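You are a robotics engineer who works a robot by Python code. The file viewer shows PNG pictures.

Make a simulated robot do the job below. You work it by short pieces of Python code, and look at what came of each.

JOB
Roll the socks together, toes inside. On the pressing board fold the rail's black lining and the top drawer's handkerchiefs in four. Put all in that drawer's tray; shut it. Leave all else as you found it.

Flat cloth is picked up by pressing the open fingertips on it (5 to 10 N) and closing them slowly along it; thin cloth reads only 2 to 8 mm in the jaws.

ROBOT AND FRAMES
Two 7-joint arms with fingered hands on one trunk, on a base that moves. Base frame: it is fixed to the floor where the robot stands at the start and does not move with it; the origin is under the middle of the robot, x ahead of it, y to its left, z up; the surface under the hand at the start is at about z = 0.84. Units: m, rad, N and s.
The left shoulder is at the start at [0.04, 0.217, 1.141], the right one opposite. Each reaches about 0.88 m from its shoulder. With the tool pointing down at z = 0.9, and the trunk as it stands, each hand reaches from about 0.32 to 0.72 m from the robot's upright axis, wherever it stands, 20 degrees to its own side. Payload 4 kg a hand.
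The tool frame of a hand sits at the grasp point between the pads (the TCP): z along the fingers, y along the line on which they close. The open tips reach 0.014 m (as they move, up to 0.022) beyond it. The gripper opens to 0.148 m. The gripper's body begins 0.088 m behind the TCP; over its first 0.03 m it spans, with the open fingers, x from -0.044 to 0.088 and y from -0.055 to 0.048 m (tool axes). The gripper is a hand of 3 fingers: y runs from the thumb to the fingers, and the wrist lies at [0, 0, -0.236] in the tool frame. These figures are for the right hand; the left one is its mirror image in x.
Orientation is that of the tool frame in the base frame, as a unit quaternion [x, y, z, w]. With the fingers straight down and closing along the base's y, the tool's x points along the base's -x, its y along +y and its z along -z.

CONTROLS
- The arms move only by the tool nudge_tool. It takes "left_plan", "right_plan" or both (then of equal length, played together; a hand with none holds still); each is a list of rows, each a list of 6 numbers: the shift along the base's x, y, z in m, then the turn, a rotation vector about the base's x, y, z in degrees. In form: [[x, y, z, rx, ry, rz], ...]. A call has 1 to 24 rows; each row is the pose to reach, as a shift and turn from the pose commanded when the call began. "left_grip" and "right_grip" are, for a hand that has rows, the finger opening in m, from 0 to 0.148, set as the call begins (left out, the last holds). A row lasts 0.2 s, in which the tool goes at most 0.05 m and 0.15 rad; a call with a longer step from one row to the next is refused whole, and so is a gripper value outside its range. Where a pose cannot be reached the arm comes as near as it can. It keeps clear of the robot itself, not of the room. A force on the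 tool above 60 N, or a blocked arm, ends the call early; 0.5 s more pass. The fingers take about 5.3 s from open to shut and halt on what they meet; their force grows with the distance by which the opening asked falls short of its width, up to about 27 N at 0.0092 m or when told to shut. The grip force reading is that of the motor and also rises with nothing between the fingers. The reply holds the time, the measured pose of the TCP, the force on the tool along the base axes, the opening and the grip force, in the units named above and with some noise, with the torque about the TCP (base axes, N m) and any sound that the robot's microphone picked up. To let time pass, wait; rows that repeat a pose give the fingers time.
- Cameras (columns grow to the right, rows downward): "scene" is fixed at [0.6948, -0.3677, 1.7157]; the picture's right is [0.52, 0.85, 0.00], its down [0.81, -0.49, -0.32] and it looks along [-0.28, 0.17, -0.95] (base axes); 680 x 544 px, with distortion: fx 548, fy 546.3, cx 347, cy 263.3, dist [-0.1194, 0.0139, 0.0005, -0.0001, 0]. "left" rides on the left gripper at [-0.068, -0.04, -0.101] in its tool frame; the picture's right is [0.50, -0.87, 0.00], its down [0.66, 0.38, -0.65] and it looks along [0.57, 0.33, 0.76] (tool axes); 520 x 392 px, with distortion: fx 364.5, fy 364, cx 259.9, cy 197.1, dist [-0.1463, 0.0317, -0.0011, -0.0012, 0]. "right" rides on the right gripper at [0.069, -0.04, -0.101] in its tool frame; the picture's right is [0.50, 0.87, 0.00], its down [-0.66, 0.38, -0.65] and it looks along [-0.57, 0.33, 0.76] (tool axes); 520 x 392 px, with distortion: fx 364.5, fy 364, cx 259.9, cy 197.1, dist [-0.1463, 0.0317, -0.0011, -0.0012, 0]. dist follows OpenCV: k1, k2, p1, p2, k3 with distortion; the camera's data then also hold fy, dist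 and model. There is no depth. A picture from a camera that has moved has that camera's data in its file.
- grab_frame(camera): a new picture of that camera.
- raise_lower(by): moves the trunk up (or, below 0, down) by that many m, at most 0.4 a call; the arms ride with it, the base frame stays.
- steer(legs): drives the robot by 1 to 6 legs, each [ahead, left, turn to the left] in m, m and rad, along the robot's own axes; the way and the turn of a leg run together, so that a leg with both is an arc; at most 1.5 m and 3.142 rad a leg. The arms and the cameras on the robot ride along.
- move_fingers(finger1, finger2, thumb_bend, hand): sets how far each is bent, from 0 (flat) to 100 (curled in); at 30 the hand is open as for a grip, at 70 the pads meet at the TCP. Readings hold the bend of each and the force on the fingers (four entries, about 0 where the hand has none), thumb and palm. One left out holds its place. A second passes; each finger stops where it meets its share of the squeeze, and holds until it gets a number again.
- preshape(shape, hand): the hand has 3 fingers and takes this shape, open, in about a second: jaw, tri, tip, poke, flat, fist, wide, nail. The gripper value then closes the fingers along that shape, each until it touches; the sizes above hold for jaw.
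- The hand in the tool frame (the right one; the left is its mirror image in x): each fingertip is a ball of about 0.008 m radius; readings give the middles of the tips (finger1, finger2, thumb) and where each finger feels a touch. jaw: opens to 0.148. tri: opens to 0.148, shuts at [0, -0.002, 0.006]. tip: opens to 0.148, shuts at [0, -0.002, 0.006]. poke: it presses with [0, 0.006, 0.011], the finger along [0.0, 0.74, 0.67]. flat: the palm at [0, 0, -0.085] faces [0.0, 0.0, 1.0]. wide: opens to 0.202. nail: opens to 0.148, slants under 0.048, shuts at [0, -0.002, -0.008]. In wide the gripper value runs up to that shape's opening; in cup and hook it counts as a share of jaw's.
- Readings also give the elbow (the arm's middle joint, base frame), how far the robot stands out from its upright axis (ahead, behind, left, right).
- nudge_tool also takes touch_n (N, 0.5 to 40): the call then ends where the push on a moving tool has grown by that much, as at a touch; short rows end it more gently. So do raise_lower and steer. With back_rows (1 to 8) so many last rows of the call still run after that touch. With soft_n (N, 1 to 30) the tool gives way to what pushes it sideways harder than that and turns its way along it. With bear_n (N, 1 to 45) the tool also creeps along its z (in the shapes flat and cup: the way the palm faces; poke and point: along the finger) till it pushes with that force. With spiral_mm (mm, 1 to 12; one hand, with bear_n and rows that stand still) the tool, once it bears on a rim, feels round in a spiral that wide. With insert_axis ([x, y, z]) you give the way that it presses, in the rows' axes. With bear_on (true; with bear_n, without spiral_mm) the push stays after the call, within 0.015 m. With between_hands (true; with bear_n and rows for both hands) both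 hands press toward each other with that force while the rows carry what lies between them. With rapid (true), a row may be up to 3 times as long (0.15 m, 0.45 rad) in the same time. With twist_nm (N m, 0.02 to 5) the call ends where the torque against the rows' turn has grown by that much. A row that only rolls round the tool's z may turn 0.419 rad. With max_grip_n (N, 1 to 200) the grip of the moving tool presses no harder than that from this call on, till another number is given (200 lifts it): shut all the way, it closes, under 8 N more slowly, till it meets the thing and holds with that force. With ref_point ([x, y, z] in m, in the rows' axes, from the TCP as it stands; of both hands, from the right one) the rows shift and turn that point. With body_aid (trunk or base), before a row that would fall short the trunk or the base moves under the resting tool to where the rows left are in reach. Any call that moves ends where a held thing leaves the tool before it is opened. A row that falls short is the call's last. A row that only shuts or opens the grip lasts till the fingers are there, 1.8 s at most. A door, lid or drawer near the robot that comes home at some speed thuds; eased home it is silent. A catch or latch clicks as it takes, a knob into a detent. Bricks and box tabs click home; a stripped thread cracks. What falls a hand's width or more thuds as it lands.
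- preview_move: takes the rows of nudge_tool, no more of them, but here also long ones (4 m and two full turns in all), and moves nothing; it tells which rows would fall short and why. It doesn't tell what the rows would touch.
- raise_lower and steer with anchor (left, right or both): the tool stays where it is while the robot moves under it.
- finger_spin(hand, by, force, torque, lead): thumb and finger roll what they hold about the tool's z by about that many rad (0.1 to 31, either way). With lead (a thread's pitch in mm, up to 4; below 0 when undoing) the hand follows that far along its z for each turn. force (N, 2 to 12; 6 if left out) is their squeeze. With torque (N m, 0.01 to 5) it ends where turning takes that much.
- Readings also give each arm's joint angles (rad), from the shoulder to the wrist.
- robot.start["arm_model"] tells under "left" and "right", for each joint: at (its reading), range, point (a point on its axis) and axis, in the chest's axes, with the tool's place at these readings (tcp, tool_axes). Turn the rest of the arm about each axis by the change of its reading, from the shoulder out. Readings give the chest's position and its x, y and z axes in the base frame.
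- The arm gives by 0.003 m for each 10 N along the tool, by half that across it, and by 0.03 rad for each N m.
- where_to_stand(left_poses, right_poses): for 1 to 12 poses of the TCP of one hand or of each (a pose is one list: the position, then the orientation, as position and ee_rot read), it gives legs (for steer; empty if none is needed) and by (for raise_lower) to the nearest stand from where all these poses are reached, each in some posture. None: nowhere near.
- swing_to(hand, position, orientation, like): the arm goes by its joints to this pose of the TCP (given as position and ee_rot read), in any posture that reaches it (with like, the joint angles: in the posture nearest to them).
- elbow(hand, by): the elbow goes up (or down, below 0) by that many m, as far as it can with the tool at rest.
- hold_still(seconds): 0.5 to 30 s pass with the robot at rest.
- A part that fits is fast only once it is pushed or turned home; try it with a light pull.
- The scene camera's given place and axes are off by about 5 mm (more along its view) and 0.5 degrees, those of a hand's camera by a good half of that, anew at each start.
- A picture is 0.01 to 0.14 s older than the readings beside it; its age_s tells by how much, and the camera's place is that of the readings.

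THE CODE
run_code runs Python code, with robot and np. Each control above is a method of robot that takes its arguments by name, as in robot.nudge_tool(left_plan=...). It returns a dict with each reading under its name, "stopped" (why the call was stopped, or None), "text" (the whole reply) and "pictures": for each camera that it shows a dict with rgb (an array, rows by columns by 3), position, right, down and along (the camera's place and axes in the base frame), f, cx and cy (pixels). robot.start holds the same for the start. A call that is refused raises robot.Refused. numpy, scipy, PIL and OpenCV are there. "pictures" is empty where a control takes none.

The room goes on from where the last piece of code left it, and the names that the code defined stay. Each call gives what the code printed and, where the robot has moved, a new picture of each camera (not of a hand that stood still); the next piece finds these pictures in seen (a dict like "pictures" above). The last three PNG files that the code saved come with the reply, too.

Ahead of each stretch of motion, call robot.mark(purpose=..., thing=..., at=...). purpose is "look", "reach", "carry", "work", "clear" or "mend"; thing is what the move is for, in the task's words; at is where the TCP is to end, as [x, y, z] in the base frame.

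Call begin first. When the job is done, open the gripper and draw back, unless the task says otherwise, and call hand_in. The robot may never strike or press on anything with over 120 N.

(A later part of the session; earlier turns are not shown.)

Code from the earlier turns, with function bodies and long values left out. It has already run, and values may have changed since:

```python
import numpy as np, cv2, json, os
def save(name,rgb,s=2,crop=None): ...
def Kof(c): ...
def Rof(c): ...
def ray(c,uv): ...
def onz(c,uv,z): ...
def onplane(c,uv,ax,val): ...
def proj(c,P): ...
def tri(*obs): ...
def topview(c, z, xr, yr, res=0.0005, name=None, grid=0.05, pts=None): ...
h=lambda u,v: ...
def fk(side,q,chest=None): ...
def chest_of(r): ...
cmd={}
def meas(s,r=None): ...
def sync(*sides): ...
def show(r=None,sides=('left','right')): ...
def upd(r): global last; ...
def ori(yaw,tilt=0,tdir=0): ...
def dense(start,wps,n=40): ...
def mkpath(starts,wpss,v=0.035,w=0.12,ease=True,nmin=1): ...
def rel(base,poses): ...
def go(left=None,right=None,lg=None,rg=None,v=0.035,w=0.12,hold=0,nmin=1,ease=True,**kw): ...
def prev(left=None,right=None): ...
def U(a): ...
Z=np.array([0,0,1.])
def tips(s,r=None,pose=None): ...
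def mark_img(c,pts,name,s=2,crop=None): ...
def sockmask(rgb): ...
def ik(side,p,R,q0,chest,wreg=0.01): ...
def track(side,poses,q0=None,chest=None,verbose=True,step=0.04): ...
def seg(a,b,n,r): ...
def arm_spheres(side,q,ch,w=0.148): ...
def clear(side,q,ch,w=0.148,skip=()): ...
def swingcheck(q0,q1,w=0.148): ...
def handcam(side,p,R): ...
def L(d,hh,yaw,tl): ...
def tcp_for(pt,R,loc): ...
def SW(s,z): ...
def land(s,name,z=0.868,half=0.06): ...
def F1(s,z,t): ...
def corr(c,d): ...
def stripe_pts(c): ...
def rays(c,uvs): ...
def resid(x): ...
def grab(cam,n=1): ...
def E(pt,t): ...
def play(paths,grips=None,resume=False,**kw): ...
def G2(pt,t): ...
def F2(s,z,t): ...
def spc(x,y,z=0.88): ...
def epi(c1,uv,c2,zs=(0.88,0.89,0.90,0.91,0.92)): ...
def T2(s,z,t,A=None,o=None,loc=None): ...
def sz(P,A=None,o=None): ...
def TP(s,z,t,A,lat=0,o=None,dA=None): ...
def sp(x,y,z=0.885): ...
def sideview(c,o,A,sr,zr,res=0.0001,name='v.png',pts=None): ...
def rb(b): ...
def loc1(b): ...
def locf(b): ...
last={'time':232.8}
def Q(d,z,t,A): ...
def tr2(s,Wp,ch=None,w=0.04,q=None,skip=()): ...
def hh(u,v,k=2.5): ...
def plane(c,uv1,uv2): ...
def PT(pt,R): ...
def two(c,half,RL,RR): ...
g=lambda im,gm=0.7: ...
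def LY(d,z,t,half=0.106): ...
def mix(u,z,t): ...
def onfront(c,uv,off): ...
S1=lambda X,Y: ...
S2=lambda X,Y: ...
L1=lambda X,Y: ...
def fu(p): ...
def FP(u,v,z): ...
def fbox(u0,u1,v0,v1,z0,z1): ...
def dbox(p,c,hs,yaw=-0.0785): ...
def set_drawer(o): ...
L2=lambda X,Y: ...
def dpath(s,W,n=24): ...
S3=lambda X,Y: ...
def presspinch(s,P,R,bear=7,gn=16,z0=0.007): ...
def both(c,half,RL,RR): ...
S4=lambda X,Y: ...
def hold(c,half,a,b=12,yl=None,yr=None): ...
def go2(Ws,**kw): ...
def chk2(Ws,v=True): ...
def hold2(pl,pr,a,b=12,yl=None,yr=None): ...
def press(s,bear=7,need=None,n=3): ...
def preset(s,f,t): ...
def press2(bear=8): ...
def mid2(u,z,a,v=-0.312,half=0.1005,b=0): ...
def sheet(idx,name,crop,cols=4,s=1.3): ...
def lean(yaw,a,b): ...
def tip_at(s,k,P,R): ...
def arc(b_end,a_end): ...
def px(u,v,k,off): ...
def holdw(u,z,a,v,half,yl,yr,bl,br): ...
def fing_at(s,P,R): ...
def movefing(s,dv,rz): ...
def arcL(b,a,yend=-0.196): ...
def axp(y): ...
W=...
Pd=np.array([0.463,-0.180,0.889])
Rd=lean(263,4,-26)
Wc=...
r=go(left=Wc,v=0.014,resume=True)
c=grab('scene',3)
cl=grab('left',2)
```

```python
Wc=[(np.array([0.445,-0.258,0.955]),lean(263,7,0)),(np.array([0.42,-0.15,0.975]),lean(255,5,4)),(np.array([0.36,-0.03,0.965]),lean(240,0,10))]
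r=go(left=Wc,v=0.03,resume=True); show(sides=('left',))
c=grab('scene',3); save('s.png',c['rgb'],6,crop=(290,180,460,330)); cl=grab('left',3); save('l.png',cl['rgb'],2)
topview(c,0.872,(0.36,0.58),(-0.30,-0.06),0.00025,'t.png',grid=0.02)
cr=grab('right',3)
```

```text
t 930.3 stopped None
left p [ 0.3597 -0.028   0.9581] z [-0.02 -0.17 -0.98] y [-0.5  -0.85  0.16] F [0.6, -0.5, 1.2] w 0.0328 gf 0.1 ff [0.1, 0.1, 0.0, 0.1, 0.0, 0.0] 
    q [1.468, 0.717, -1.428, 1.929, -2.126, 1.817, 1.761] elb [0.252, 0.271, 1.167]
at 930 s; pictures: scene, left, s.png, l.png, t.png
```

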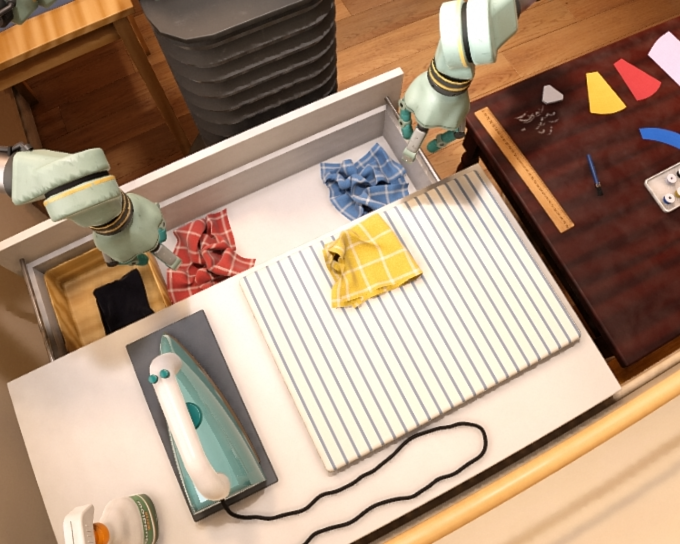

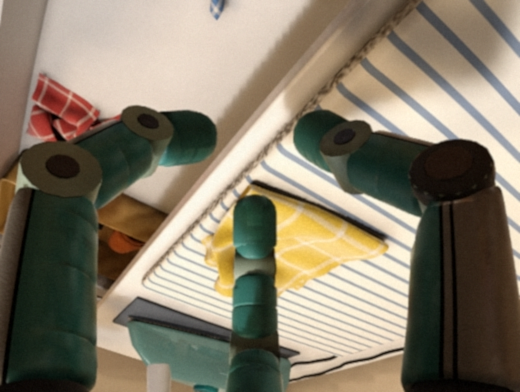

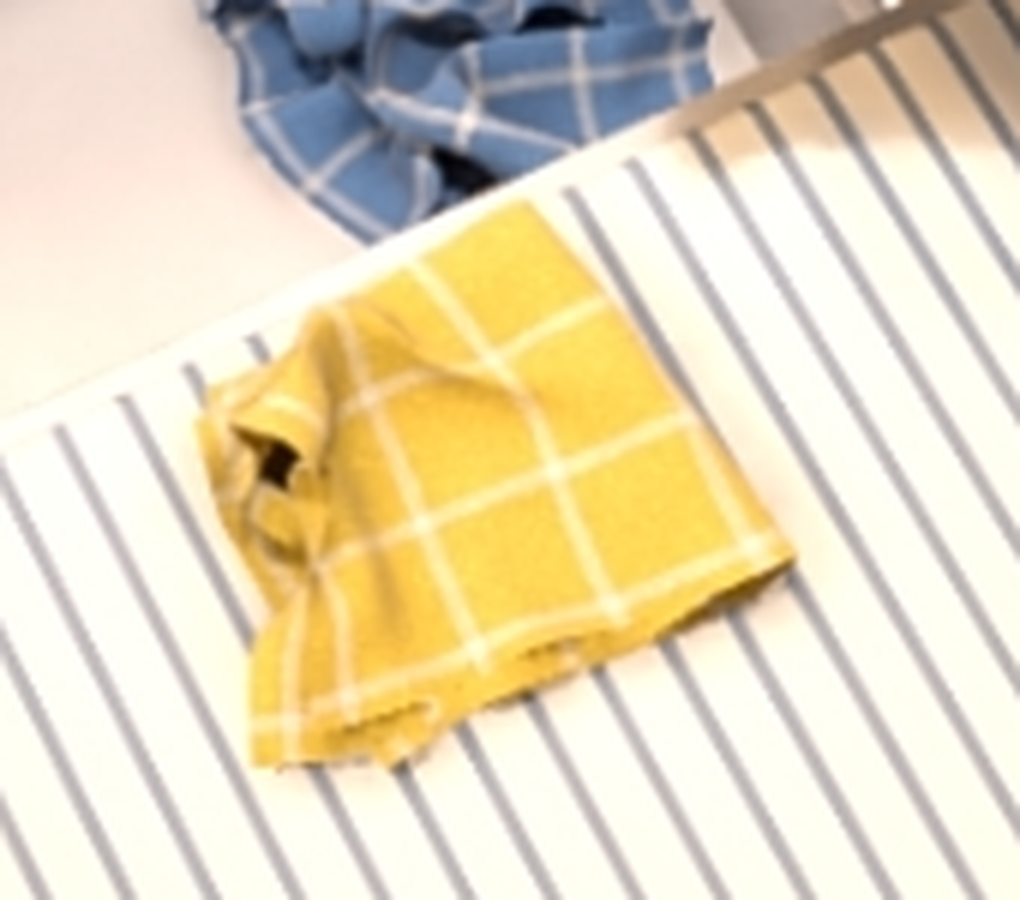

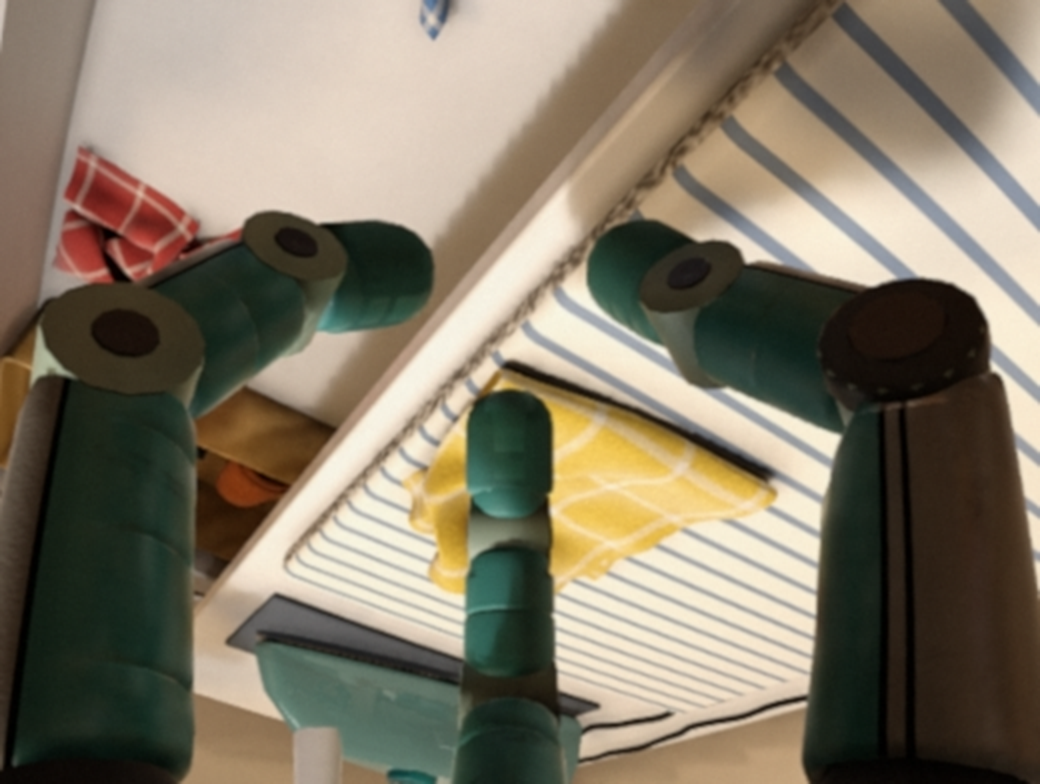

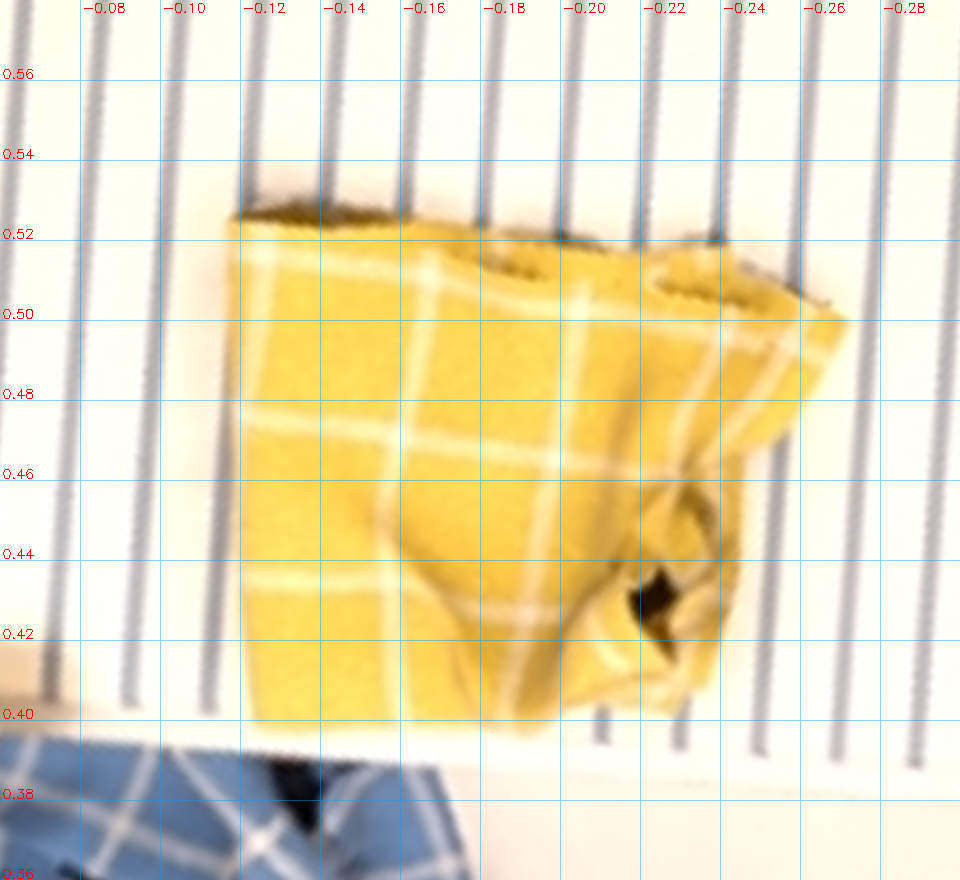

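```python
robot.mark(purpose='mend',thing='yellow handkerchief',at=[0.44,-0.20,0.88])
RS_=ori(-290,1,-110)
W=[(np.array([0.385,-0.35,0.965]),lean(-282,0,-2)),(np.array([0.435,-0.265,0.95]),RS_)]
r=go(right=W,v=0.03,resume=True); show(sides=('right',))
cr=grab('right',3); save('r.png',cr['rgb'],2); save('r2.png',cr['rgb'],5,crop=(260,0,460,200))
```

```text
t 933.2 stopped None
right p [ 0.4339 -0.2671  0.944 ] z [-0.    0.03 -1.  ] y [0.34 0.94 0.02] F [-0.4, -2.0, 0.6] w 0.0331 gf 0.0 ff [0.1, 0.0, 0.0, 0.0, 0.1, 0.0] 
    q [1.649, 0.365, -1.738, 1.431, 2.194, -1.703, 0.269] elb [0.249, -0.485, 1.216]
at 933 s; pictures: scene, right, r.png, r2.png
```

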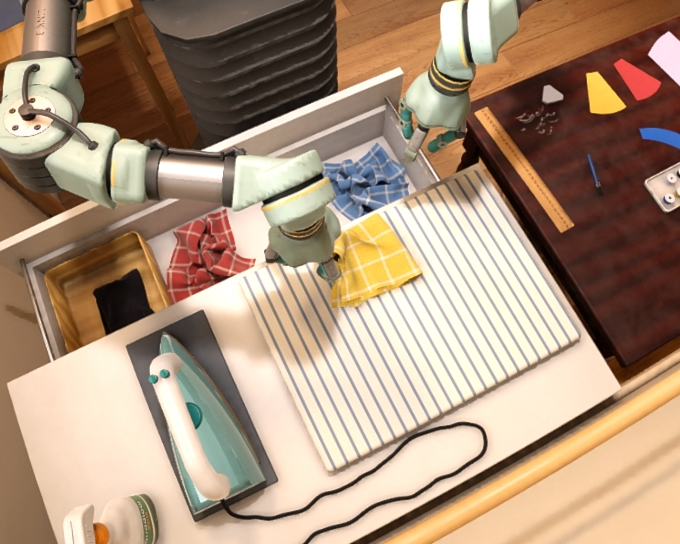

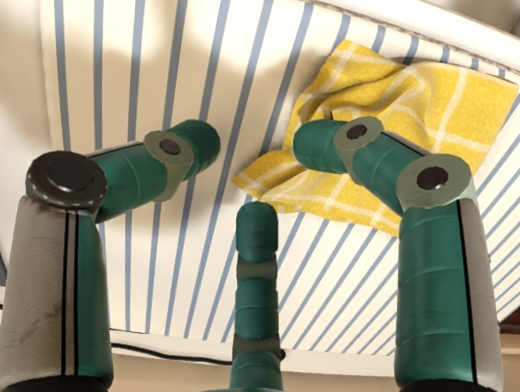

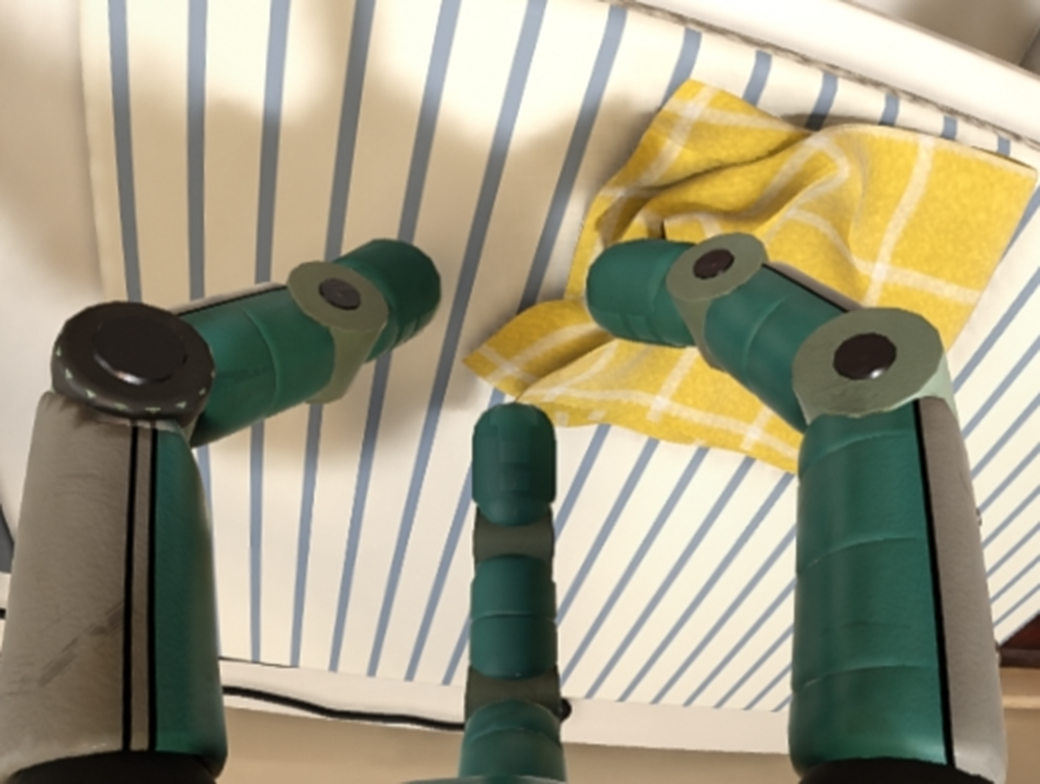

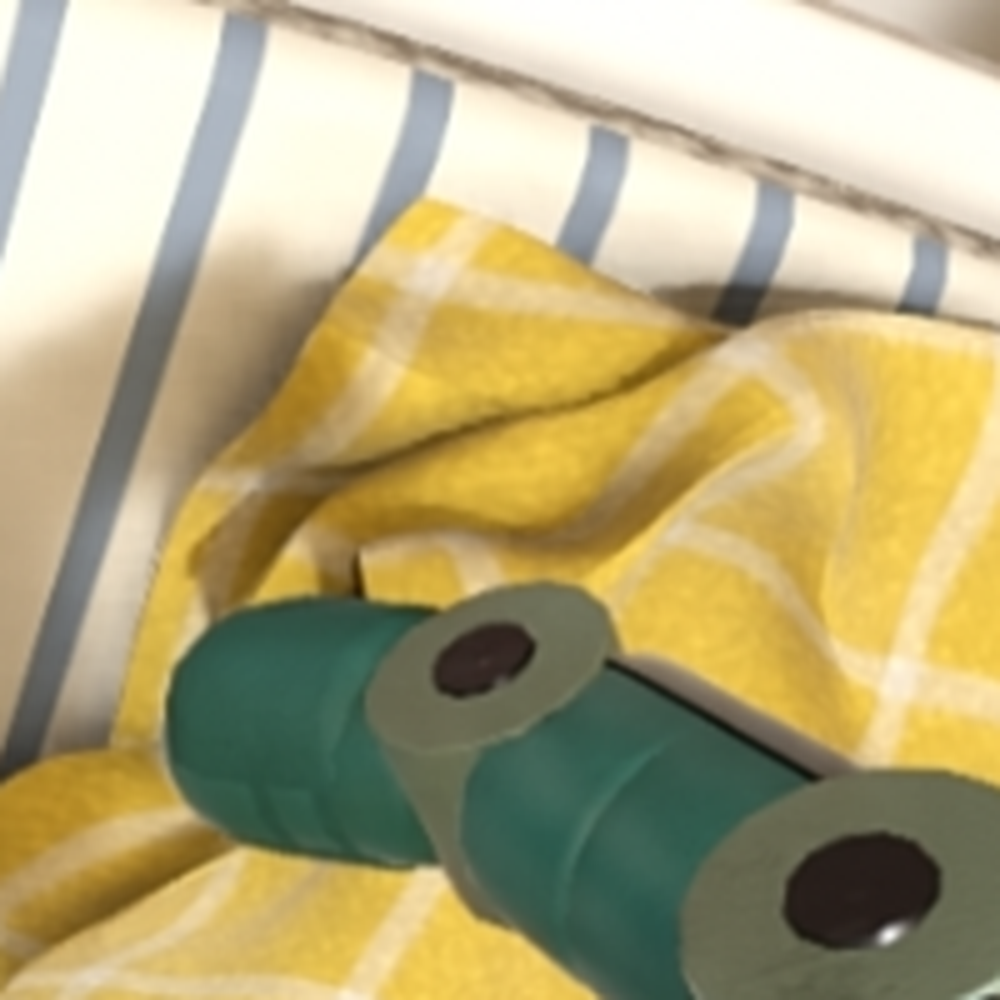

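```python
import inspect
c=grab('scene',4); cr=grab('right',3); cl=grab('left',3)
save('a.png',c['rgb'],2)
save('b.png',cr['rgb'],2)
save('c.png',cl['rgb'],2)
show()
```

```text
t 933.2 stopped None
left p [ 0.3599 -0.027   0.9579] z [-0.02 -0.17 -0.98] y [-0.5  -0.85  0.16] F [0.6, -0.1, 1.1] w 0.0328 gf 0.1 ff [0.0, 0.0, 0.0, 0.0, 0.0, 0.0] 
    q [1.468, 0.717, -1.428, 1.932, -2.126, 1.819, 1.763] elb [0.252, 0.271, 1.167]
right p [ 0.4339 -0.2671  0.944 ] z [-0.    0.03 -1.  ] y [0.34 0.94 0.02] F [-0.4, -2.0, 0.6] w 0.0331 gf 0.0 ff [0.1, 0.0, 0.0, 0.0, 0.1, 0.0] 
    q [1.649, 0.365, -1.738, 1.431, 2.194, -1.703, 0.269] elb [0.249, -0.485, 1.216]
at 933 s; pictures: a.png, b.png, c.png
```

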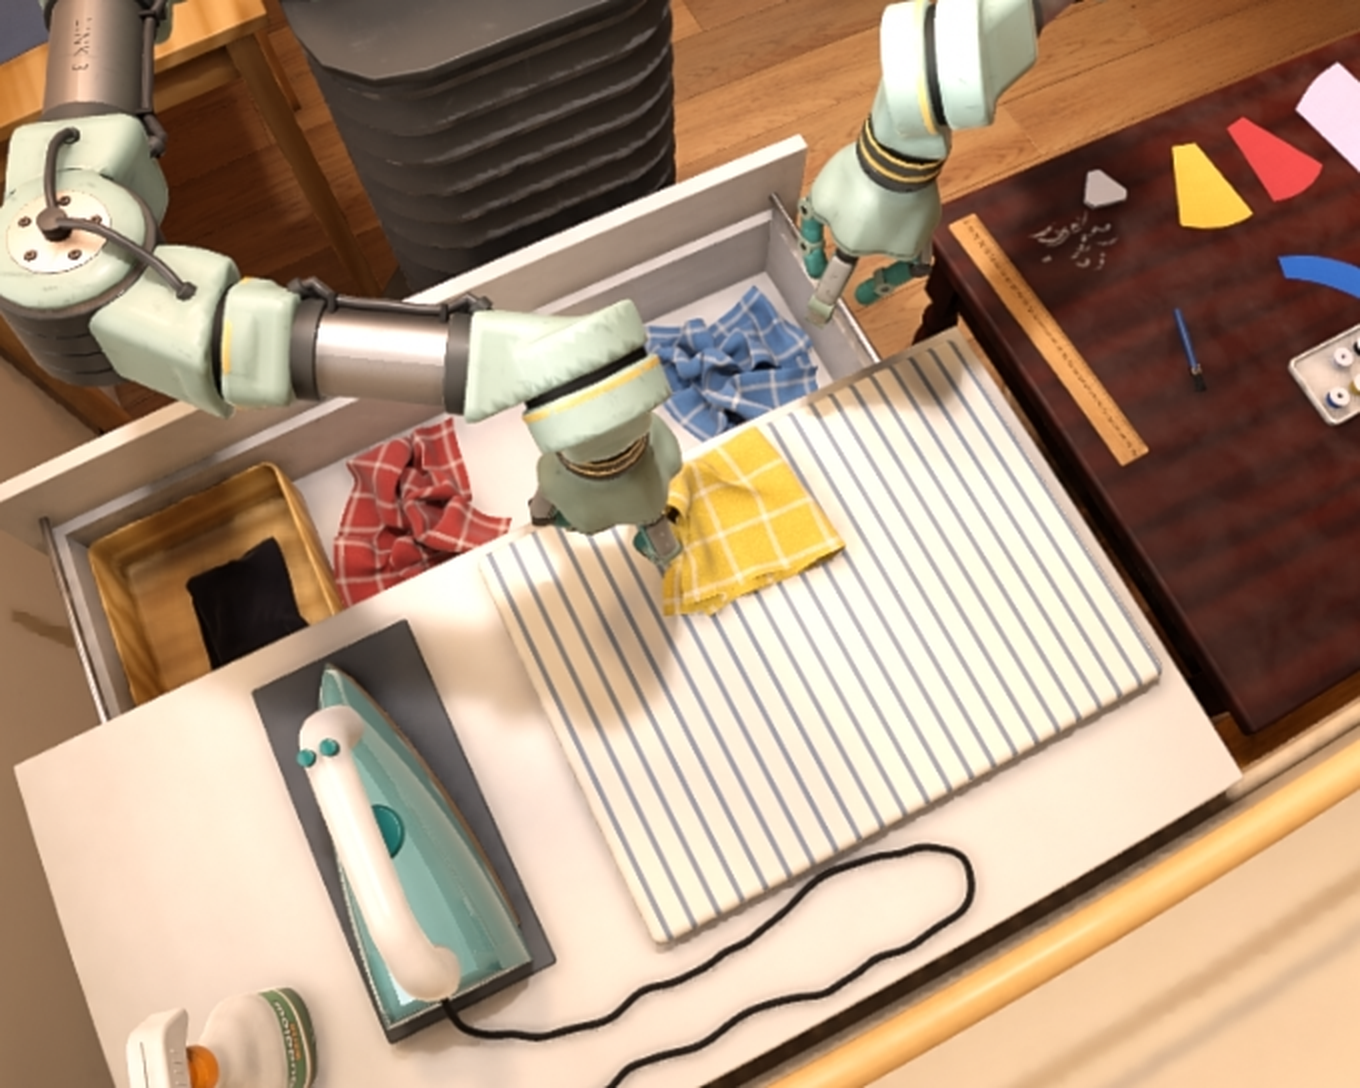

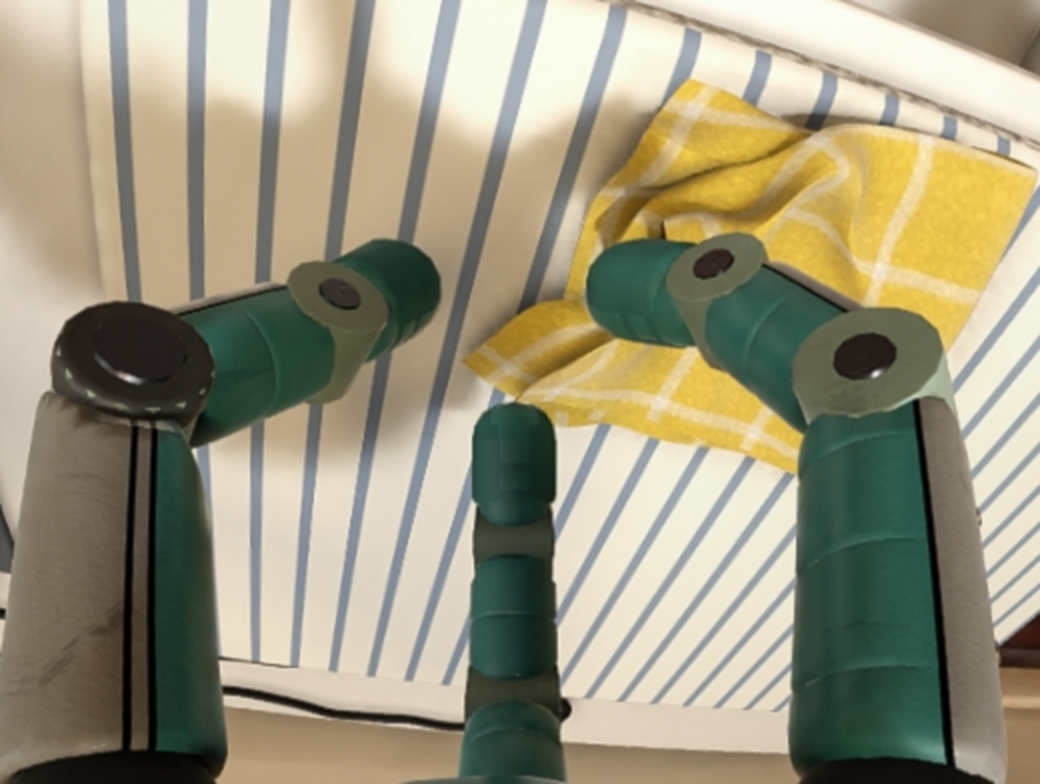

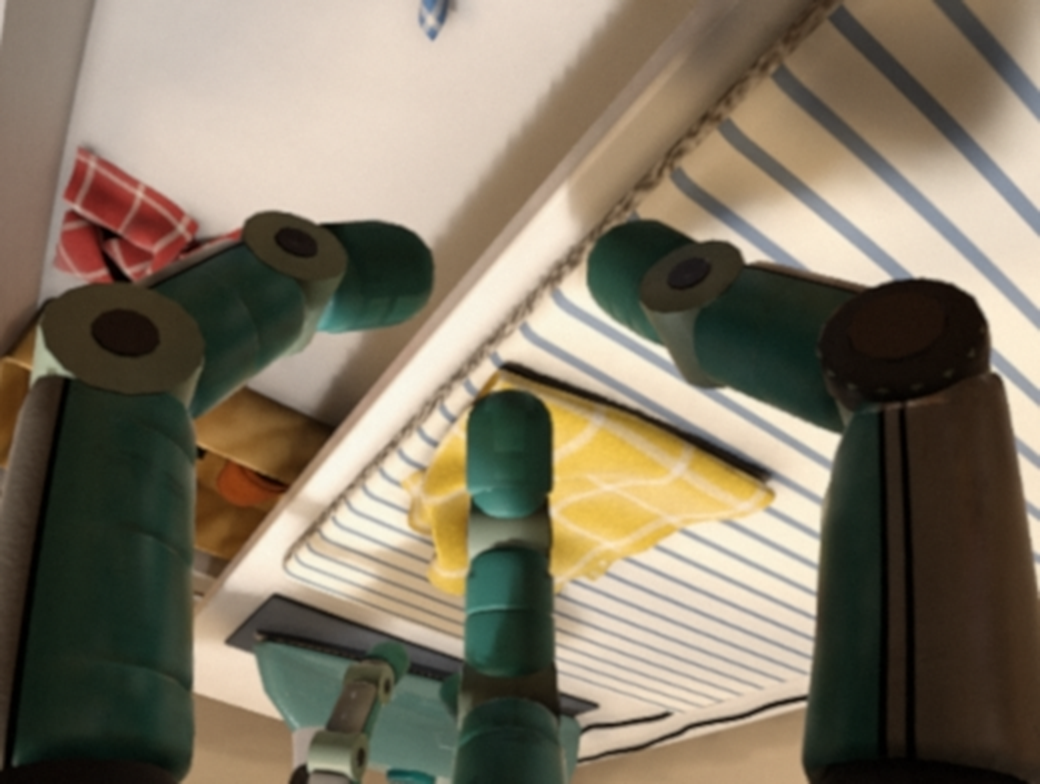

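```python
save('a.png',cr['rgb'],4,(220,20,520,250))
save('b.png',c['rgb'],6,(290,190,440,320))
topview(cr,0.875,(0.37,0.55),(-0.30,-0.09),0.00025,'c.png',grid=0.02)
```

```text
at 933 s; pictures: a.png, b.png, c.png
```

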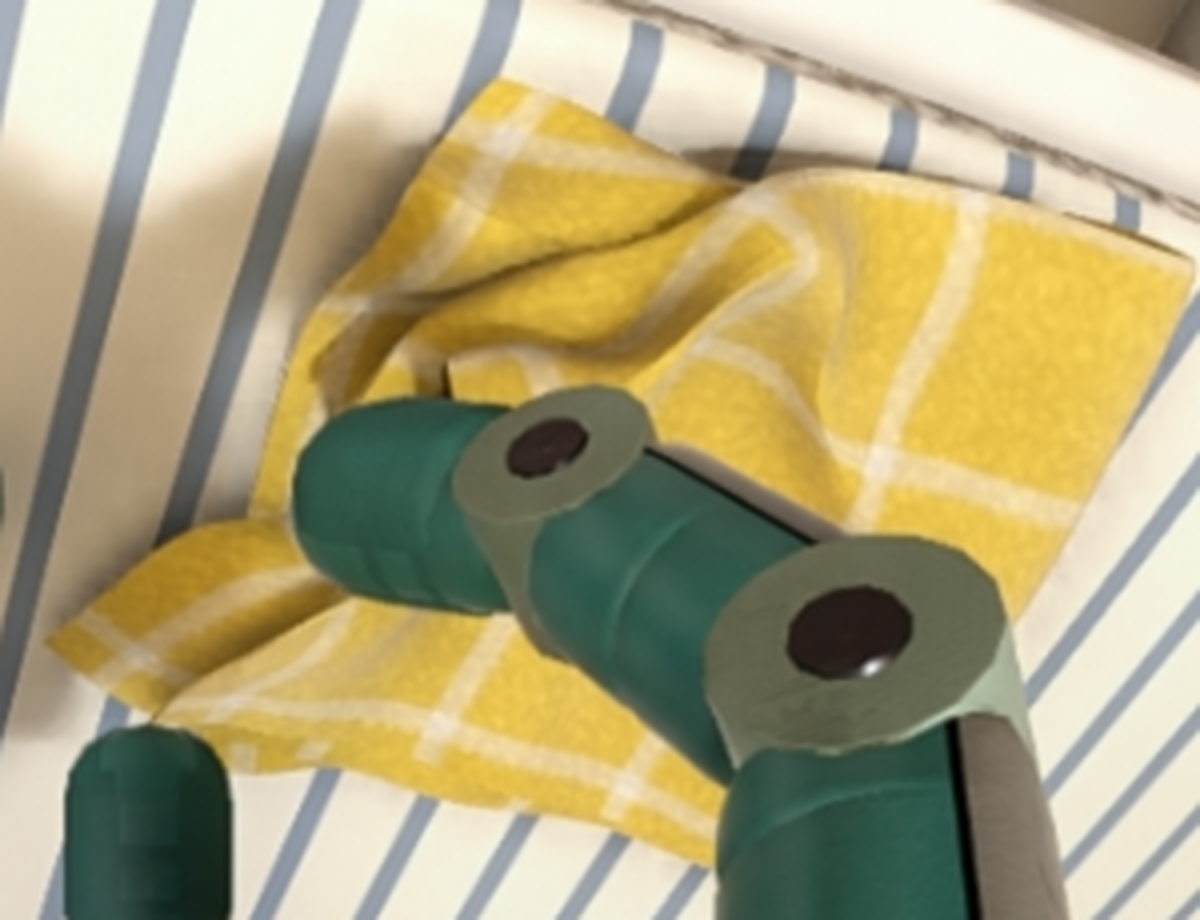

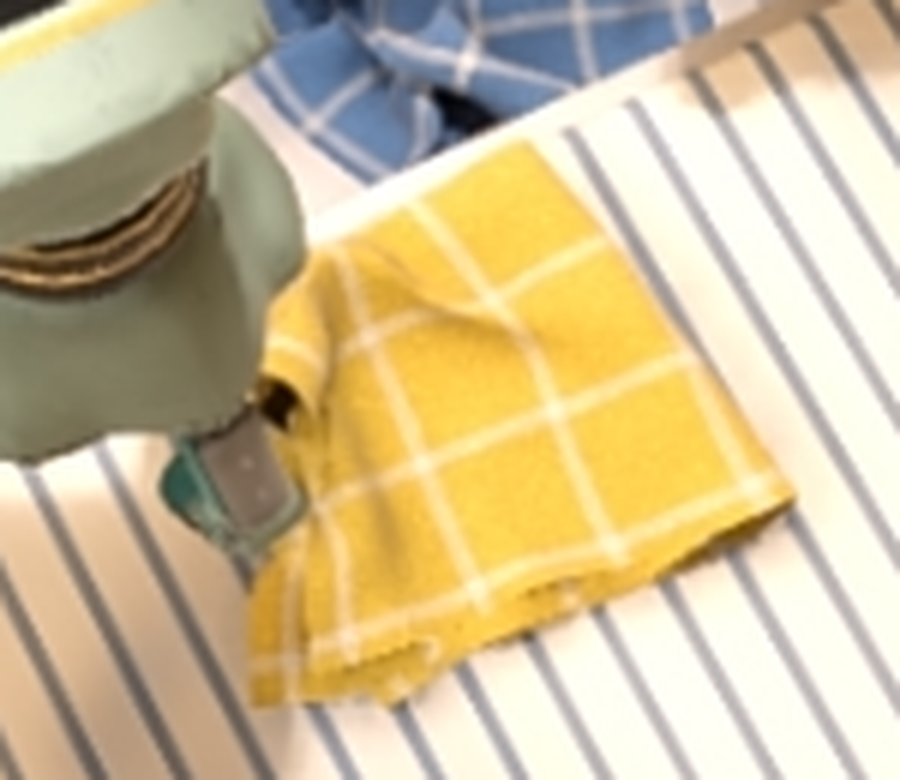

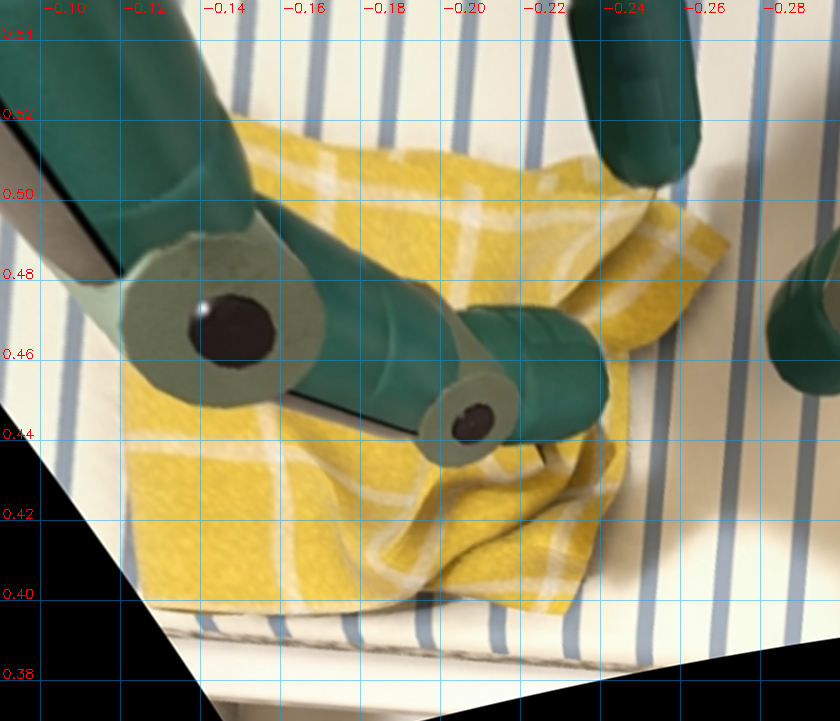

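```python
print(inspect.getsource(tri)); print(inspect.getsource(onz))
for a,b in [((275,385),(447,365)),((290,425),(447,400)),((335,245),(790,195)),((372,338),(700,345)),((252,705),(48,640)),((262,378),(447,360))]:
    print(tri([(c,px(*a,6,(290,190))),(cr,px(*b,4,(220,20)))]) if True else None)
```

```text
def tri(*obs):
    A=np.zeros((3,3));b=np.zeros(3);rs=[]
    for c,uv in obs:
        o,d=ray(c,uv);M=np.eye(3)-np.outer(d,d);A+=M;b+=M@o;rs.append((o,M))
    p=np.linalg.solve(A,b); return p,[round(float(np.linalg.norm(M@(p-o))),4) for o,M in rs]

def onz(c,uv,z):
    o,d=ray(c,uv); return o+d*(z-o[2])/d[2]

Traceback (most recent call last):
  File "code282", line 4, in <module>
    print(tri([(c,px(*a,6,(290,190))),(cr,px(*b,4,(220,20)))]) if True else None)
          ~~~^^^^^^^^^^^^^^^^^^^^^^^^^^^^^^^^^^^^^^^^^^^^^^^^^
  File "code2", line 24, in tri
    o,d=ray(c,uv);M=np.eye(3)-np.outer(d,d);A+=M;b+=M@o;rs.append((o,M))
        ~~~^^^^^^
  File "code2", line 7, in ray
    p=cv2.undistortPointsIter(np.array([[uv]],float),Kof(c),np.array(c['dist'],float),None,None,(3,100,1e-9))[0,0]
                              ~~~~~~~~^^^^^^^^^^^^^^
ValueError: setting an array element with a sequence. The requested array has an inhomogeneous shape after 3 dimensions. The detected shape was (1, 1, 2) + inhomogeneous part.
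at 933 s; pictures: none, as the robot has not moved
```

```python
for a,b in [((275,385),(447,365)),((290,425),(447,400)),((335,245),(790,195)),((372,338),(700,345)),((252,705),(48,640)),((262,378),(447,360)),((530,138),(1192,258))]:
    print(tri((c,px(*a,6,(290,190))),(cr,px(*b,4,(220,20)))))
```

```text
(array([ 0.4299, -0.2258,  0.8837]), [0.0028, 0.0028])
(array([ 0.4387, -0.2244,  0.8761]), [0.0003, 0.0003])
(array([ 0.4015, -0.1886,  0.8772]), [0.0019, 0.0019])
(array([ 0.4268, -0.1908,  0.8707]), [0.0003, 0.0003])
(array([ 0.4974, -0.2712,  0.8637]), [0.0, 0.0])
(array([ 0.4275, -0.2278,  0.8875]), [0.0023, 0.0023])
(array([ 0.3989, -0.1224,  0.8696]), [0.0009, 0.0009])
at 933 s; pictures: none, as the robot has not moved
```

```python
print(last['right_fingertips'],last['right_bend'])
W=[(np.array([0.452,-0.224,0.925]),ori(-345,1,175))]
prev(right=W); tr2('right',W,w=0.01,skip=('board',))
robot.mark(purpose='reach',thing='yellow handkerchief',at=[0.452,-0.224,0.88])
r=go(right=W,rg=0.013,v=0.03,w=0.13)
show(r,('right',)); print(last['right_fingertips'],last['right_bend'],tips('right'))
cr=grab('right',3); save('a.png',cr['rgb'],2)
topview(cr,0.875,(0.37,0.55),(-0.30,-0.09),0.00025,'c.png',grid=0.02,pts=tips('right'))
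```

```text
[[0.0203, 0.0124, 0.0059], [-0.0207, 0.0115, 0.0052], [-0.0011, -0.0237, 0.0061]] [61.0, 61.0, 61.0]
every row is in reach
right fingertips at the last pose, as now bent (base frame): [[0.457, -0.203, 0.913], [0.468, -0.243, 0.913], [0.427, -0.232, 0.912]]
[ 0.45 -0.22  0.92] err 0.000 0.0 q [ 1.7   0.19 -1.93  1.27  2.23 -1.53  1.13] elb [ 0.27 -0.42  1.23] wr [ 0.45 -0.22  1.16]
       [('top', 0.069), ('iron', 0.208), ('handle', 0.233)]
t 935.5 stopped None
right p [ 0.4505 -0.2265  0.9187] z [ 0.02  0.01 -1.  ] y [0.97 0.26 0.02] F [-0.2, -1.8, 0.8] w 0.0133 gf 0.1 ff [0.1, 0.0, 0.0, 0.0, 0.1, 0.0] 
    q [1.695, 0.215, -1.92, 1.311, 2.203, -1.517, 1.15] elb [0.263, -0.433, 1.228]
[[0.0118, 0.0072, 0.0049], [-0.0121, 0.0075, 0.0062], [0.0, -0.0153, 0.0064]] [67.0, 67.0, 66.0] [[ 0.4545 -0.2132  0.9139]
 [ 0.461  -0.2362  0.9126]
 [ 0.4359 -0.2305  0.912 ]]
at 936 s; pictures: scene, right, a.png, c.png
```

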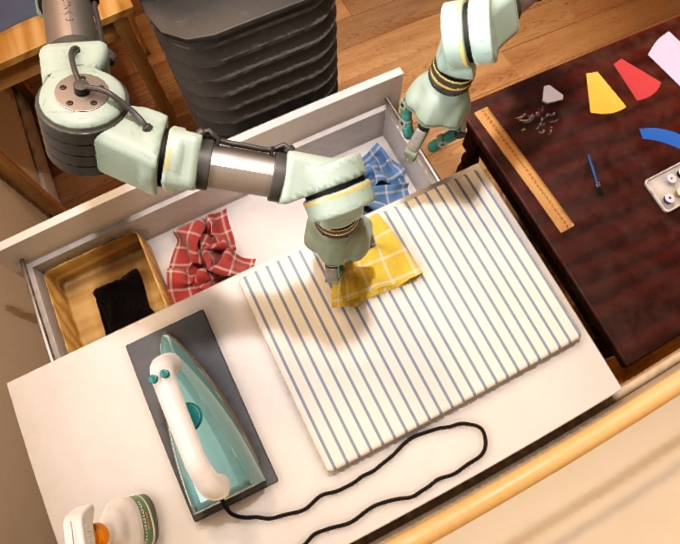

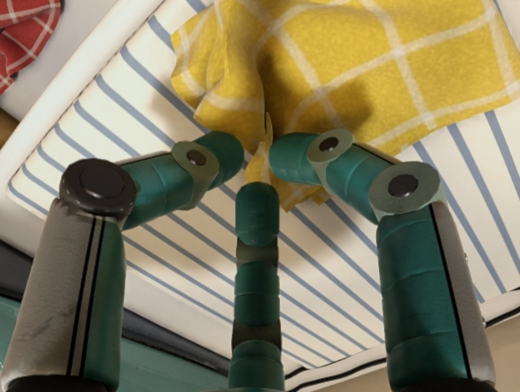

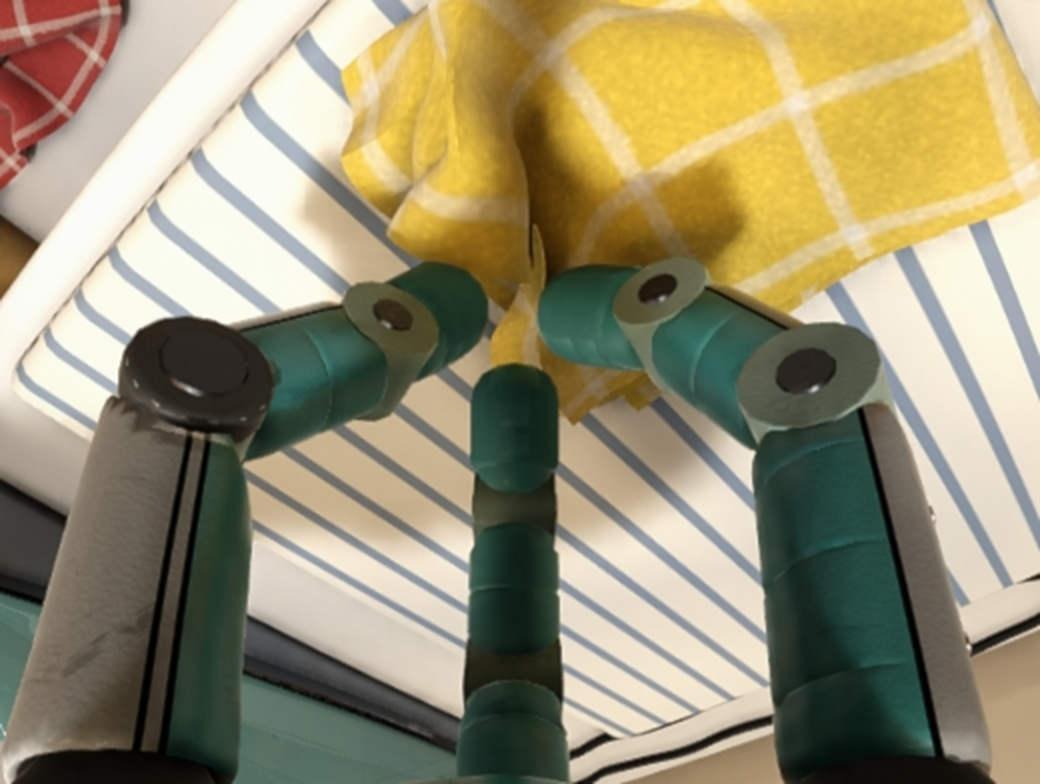

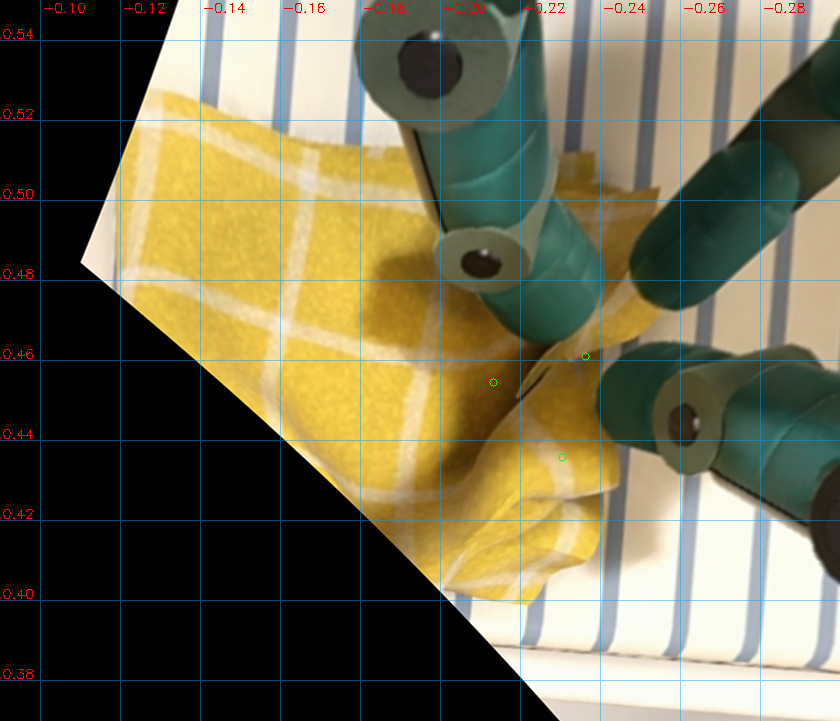

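```python
R=ori(-315,1,-135)
P,_=tip_at('right',2,(0.449,-0.201,0.871),R); print(P)
robot.mark(purpose='work',thing='yellow handkerchief',at=list(P))
r=go(right=[(P+np.array([0,0,0.036]),R),(P+Z*0.012,R)],v=0.025,w=0.13)
r=go(right=[(P-Z*0.004,R)],v=0.012,touch_n=5,resume=True)
r=press('right',7); show(r,('right',)); print(tips('right'))
cr=grab('right',2); save('a.png',cr['rgb'],2)
upd(robot.move_fingers(thumb_bend=54,hand='right')); print(last['right_bend'],last['right_finger forces'],last['right_ft_force'],tips('right')[2])
cr=grab('right',2); save('b.png',cr['rgb'],2)
```

```text
[ 0.4597 -0.1903  0.8777]
STOP: stopped in row 2 (right hand): the force on the tool changed by as much as was asked; the commanded pose now lies on the row's line, as far along as the tool got
t 939.5 stopped None
right p [ 0.4586 -0.1924  0.8787] z [ 0.01  0.02 -1.  ] y [0.71 0.71 0.02] F [-0.7, -2.3, 7.4] w 0.0133 gf 0.0 ff [0.1, 0.0, 0.1, 0.1, 0.0, 0.0] 
    q [1.55, 0.126, -1.808, 1.166, 2.112, -1.576, 0.635] elb [0.27, -0.4, 1.179]
[[ 0.4554 -0.1789  0.874 ]
 [ 0.4734 -0.1958  0.8726]
 [ 0.449  -0.2027  0.8728]]
[67.0, 67.0, 55.0] [0.1, 0.0, 0.0, 0.0, 0.1, 0.0] [1.3, -0.7, 5.7] [ 0.4358 -0.2145  0.873 ]
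at 941 s; pictures: scene, right, a.png, b.png
```

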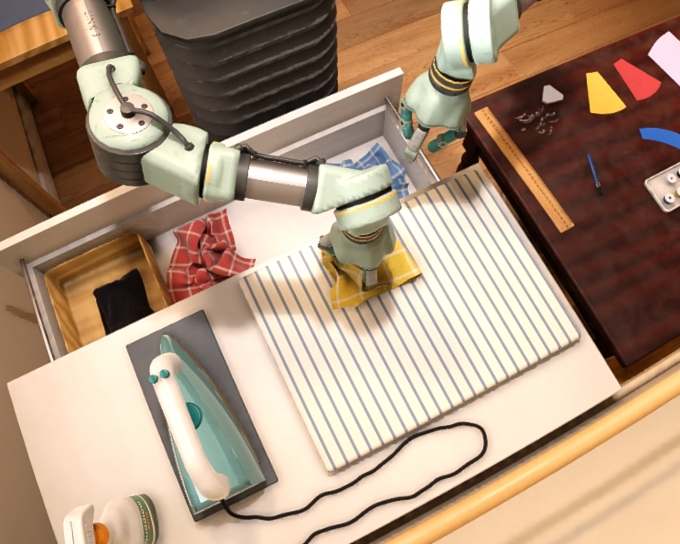

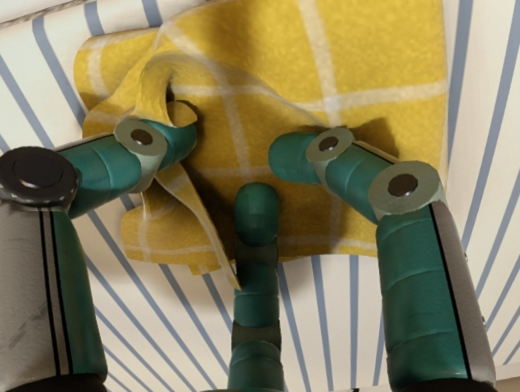

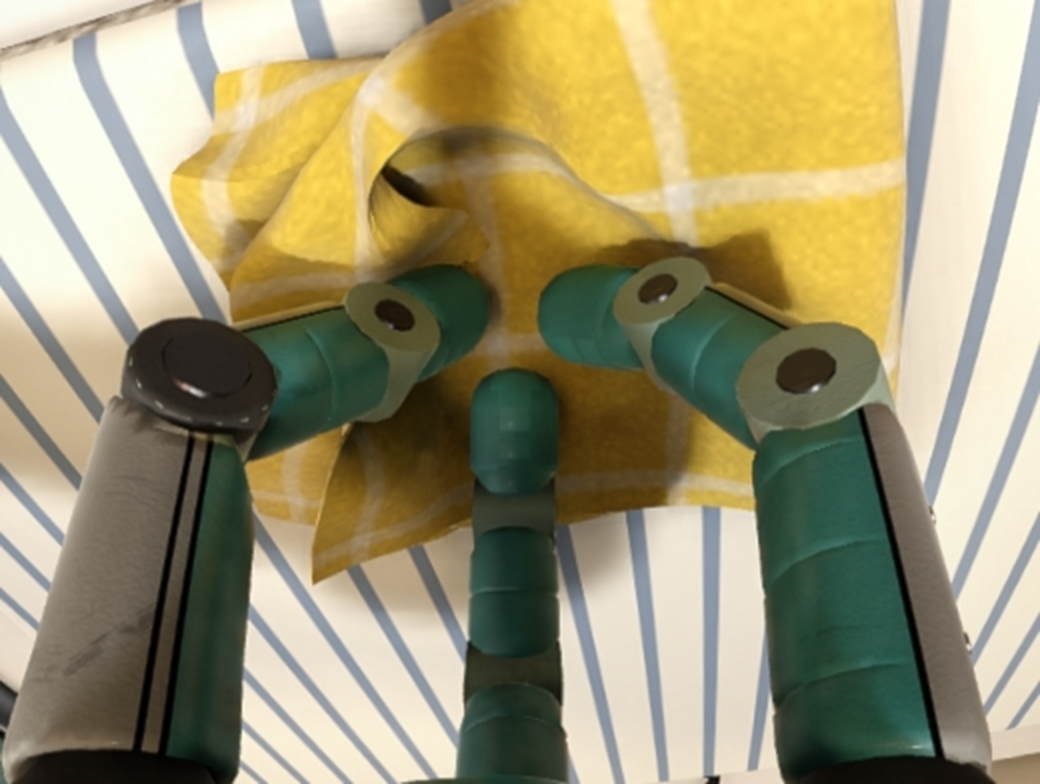

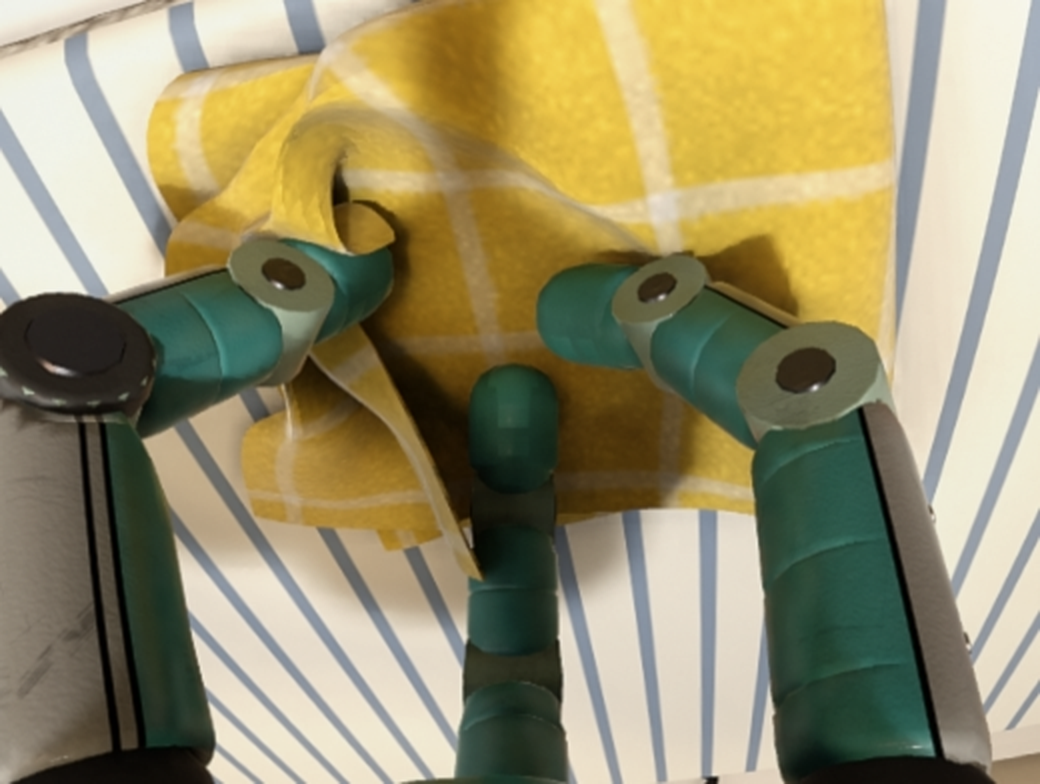

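```python
upd(robot.move_fingers(thumb_bend=41,hand='right')); print(last['right_bend'],last['right_finger forces'],last['right_ft_force'],tips('right')[2])
cr=grab('right',2); save('b.png',cr['rgb'],2)
c=grab('scene',3); save('a.png',c['rgb'],6,(290,190,440,320))
cl=grab('left',3); save('c.png',cl['rgb'],4,(150,130,420,330))
```

```text
[67.0, 67.0, 44.0] [0.0, 0.0, 0.0, 0.0, 0.1, 0.0] [1.2, -0.1, 4.9] [ 0.4188 -0.231   0.8711]
at 942 s; pictures: scene, right, b.png, a.png, c.png
```

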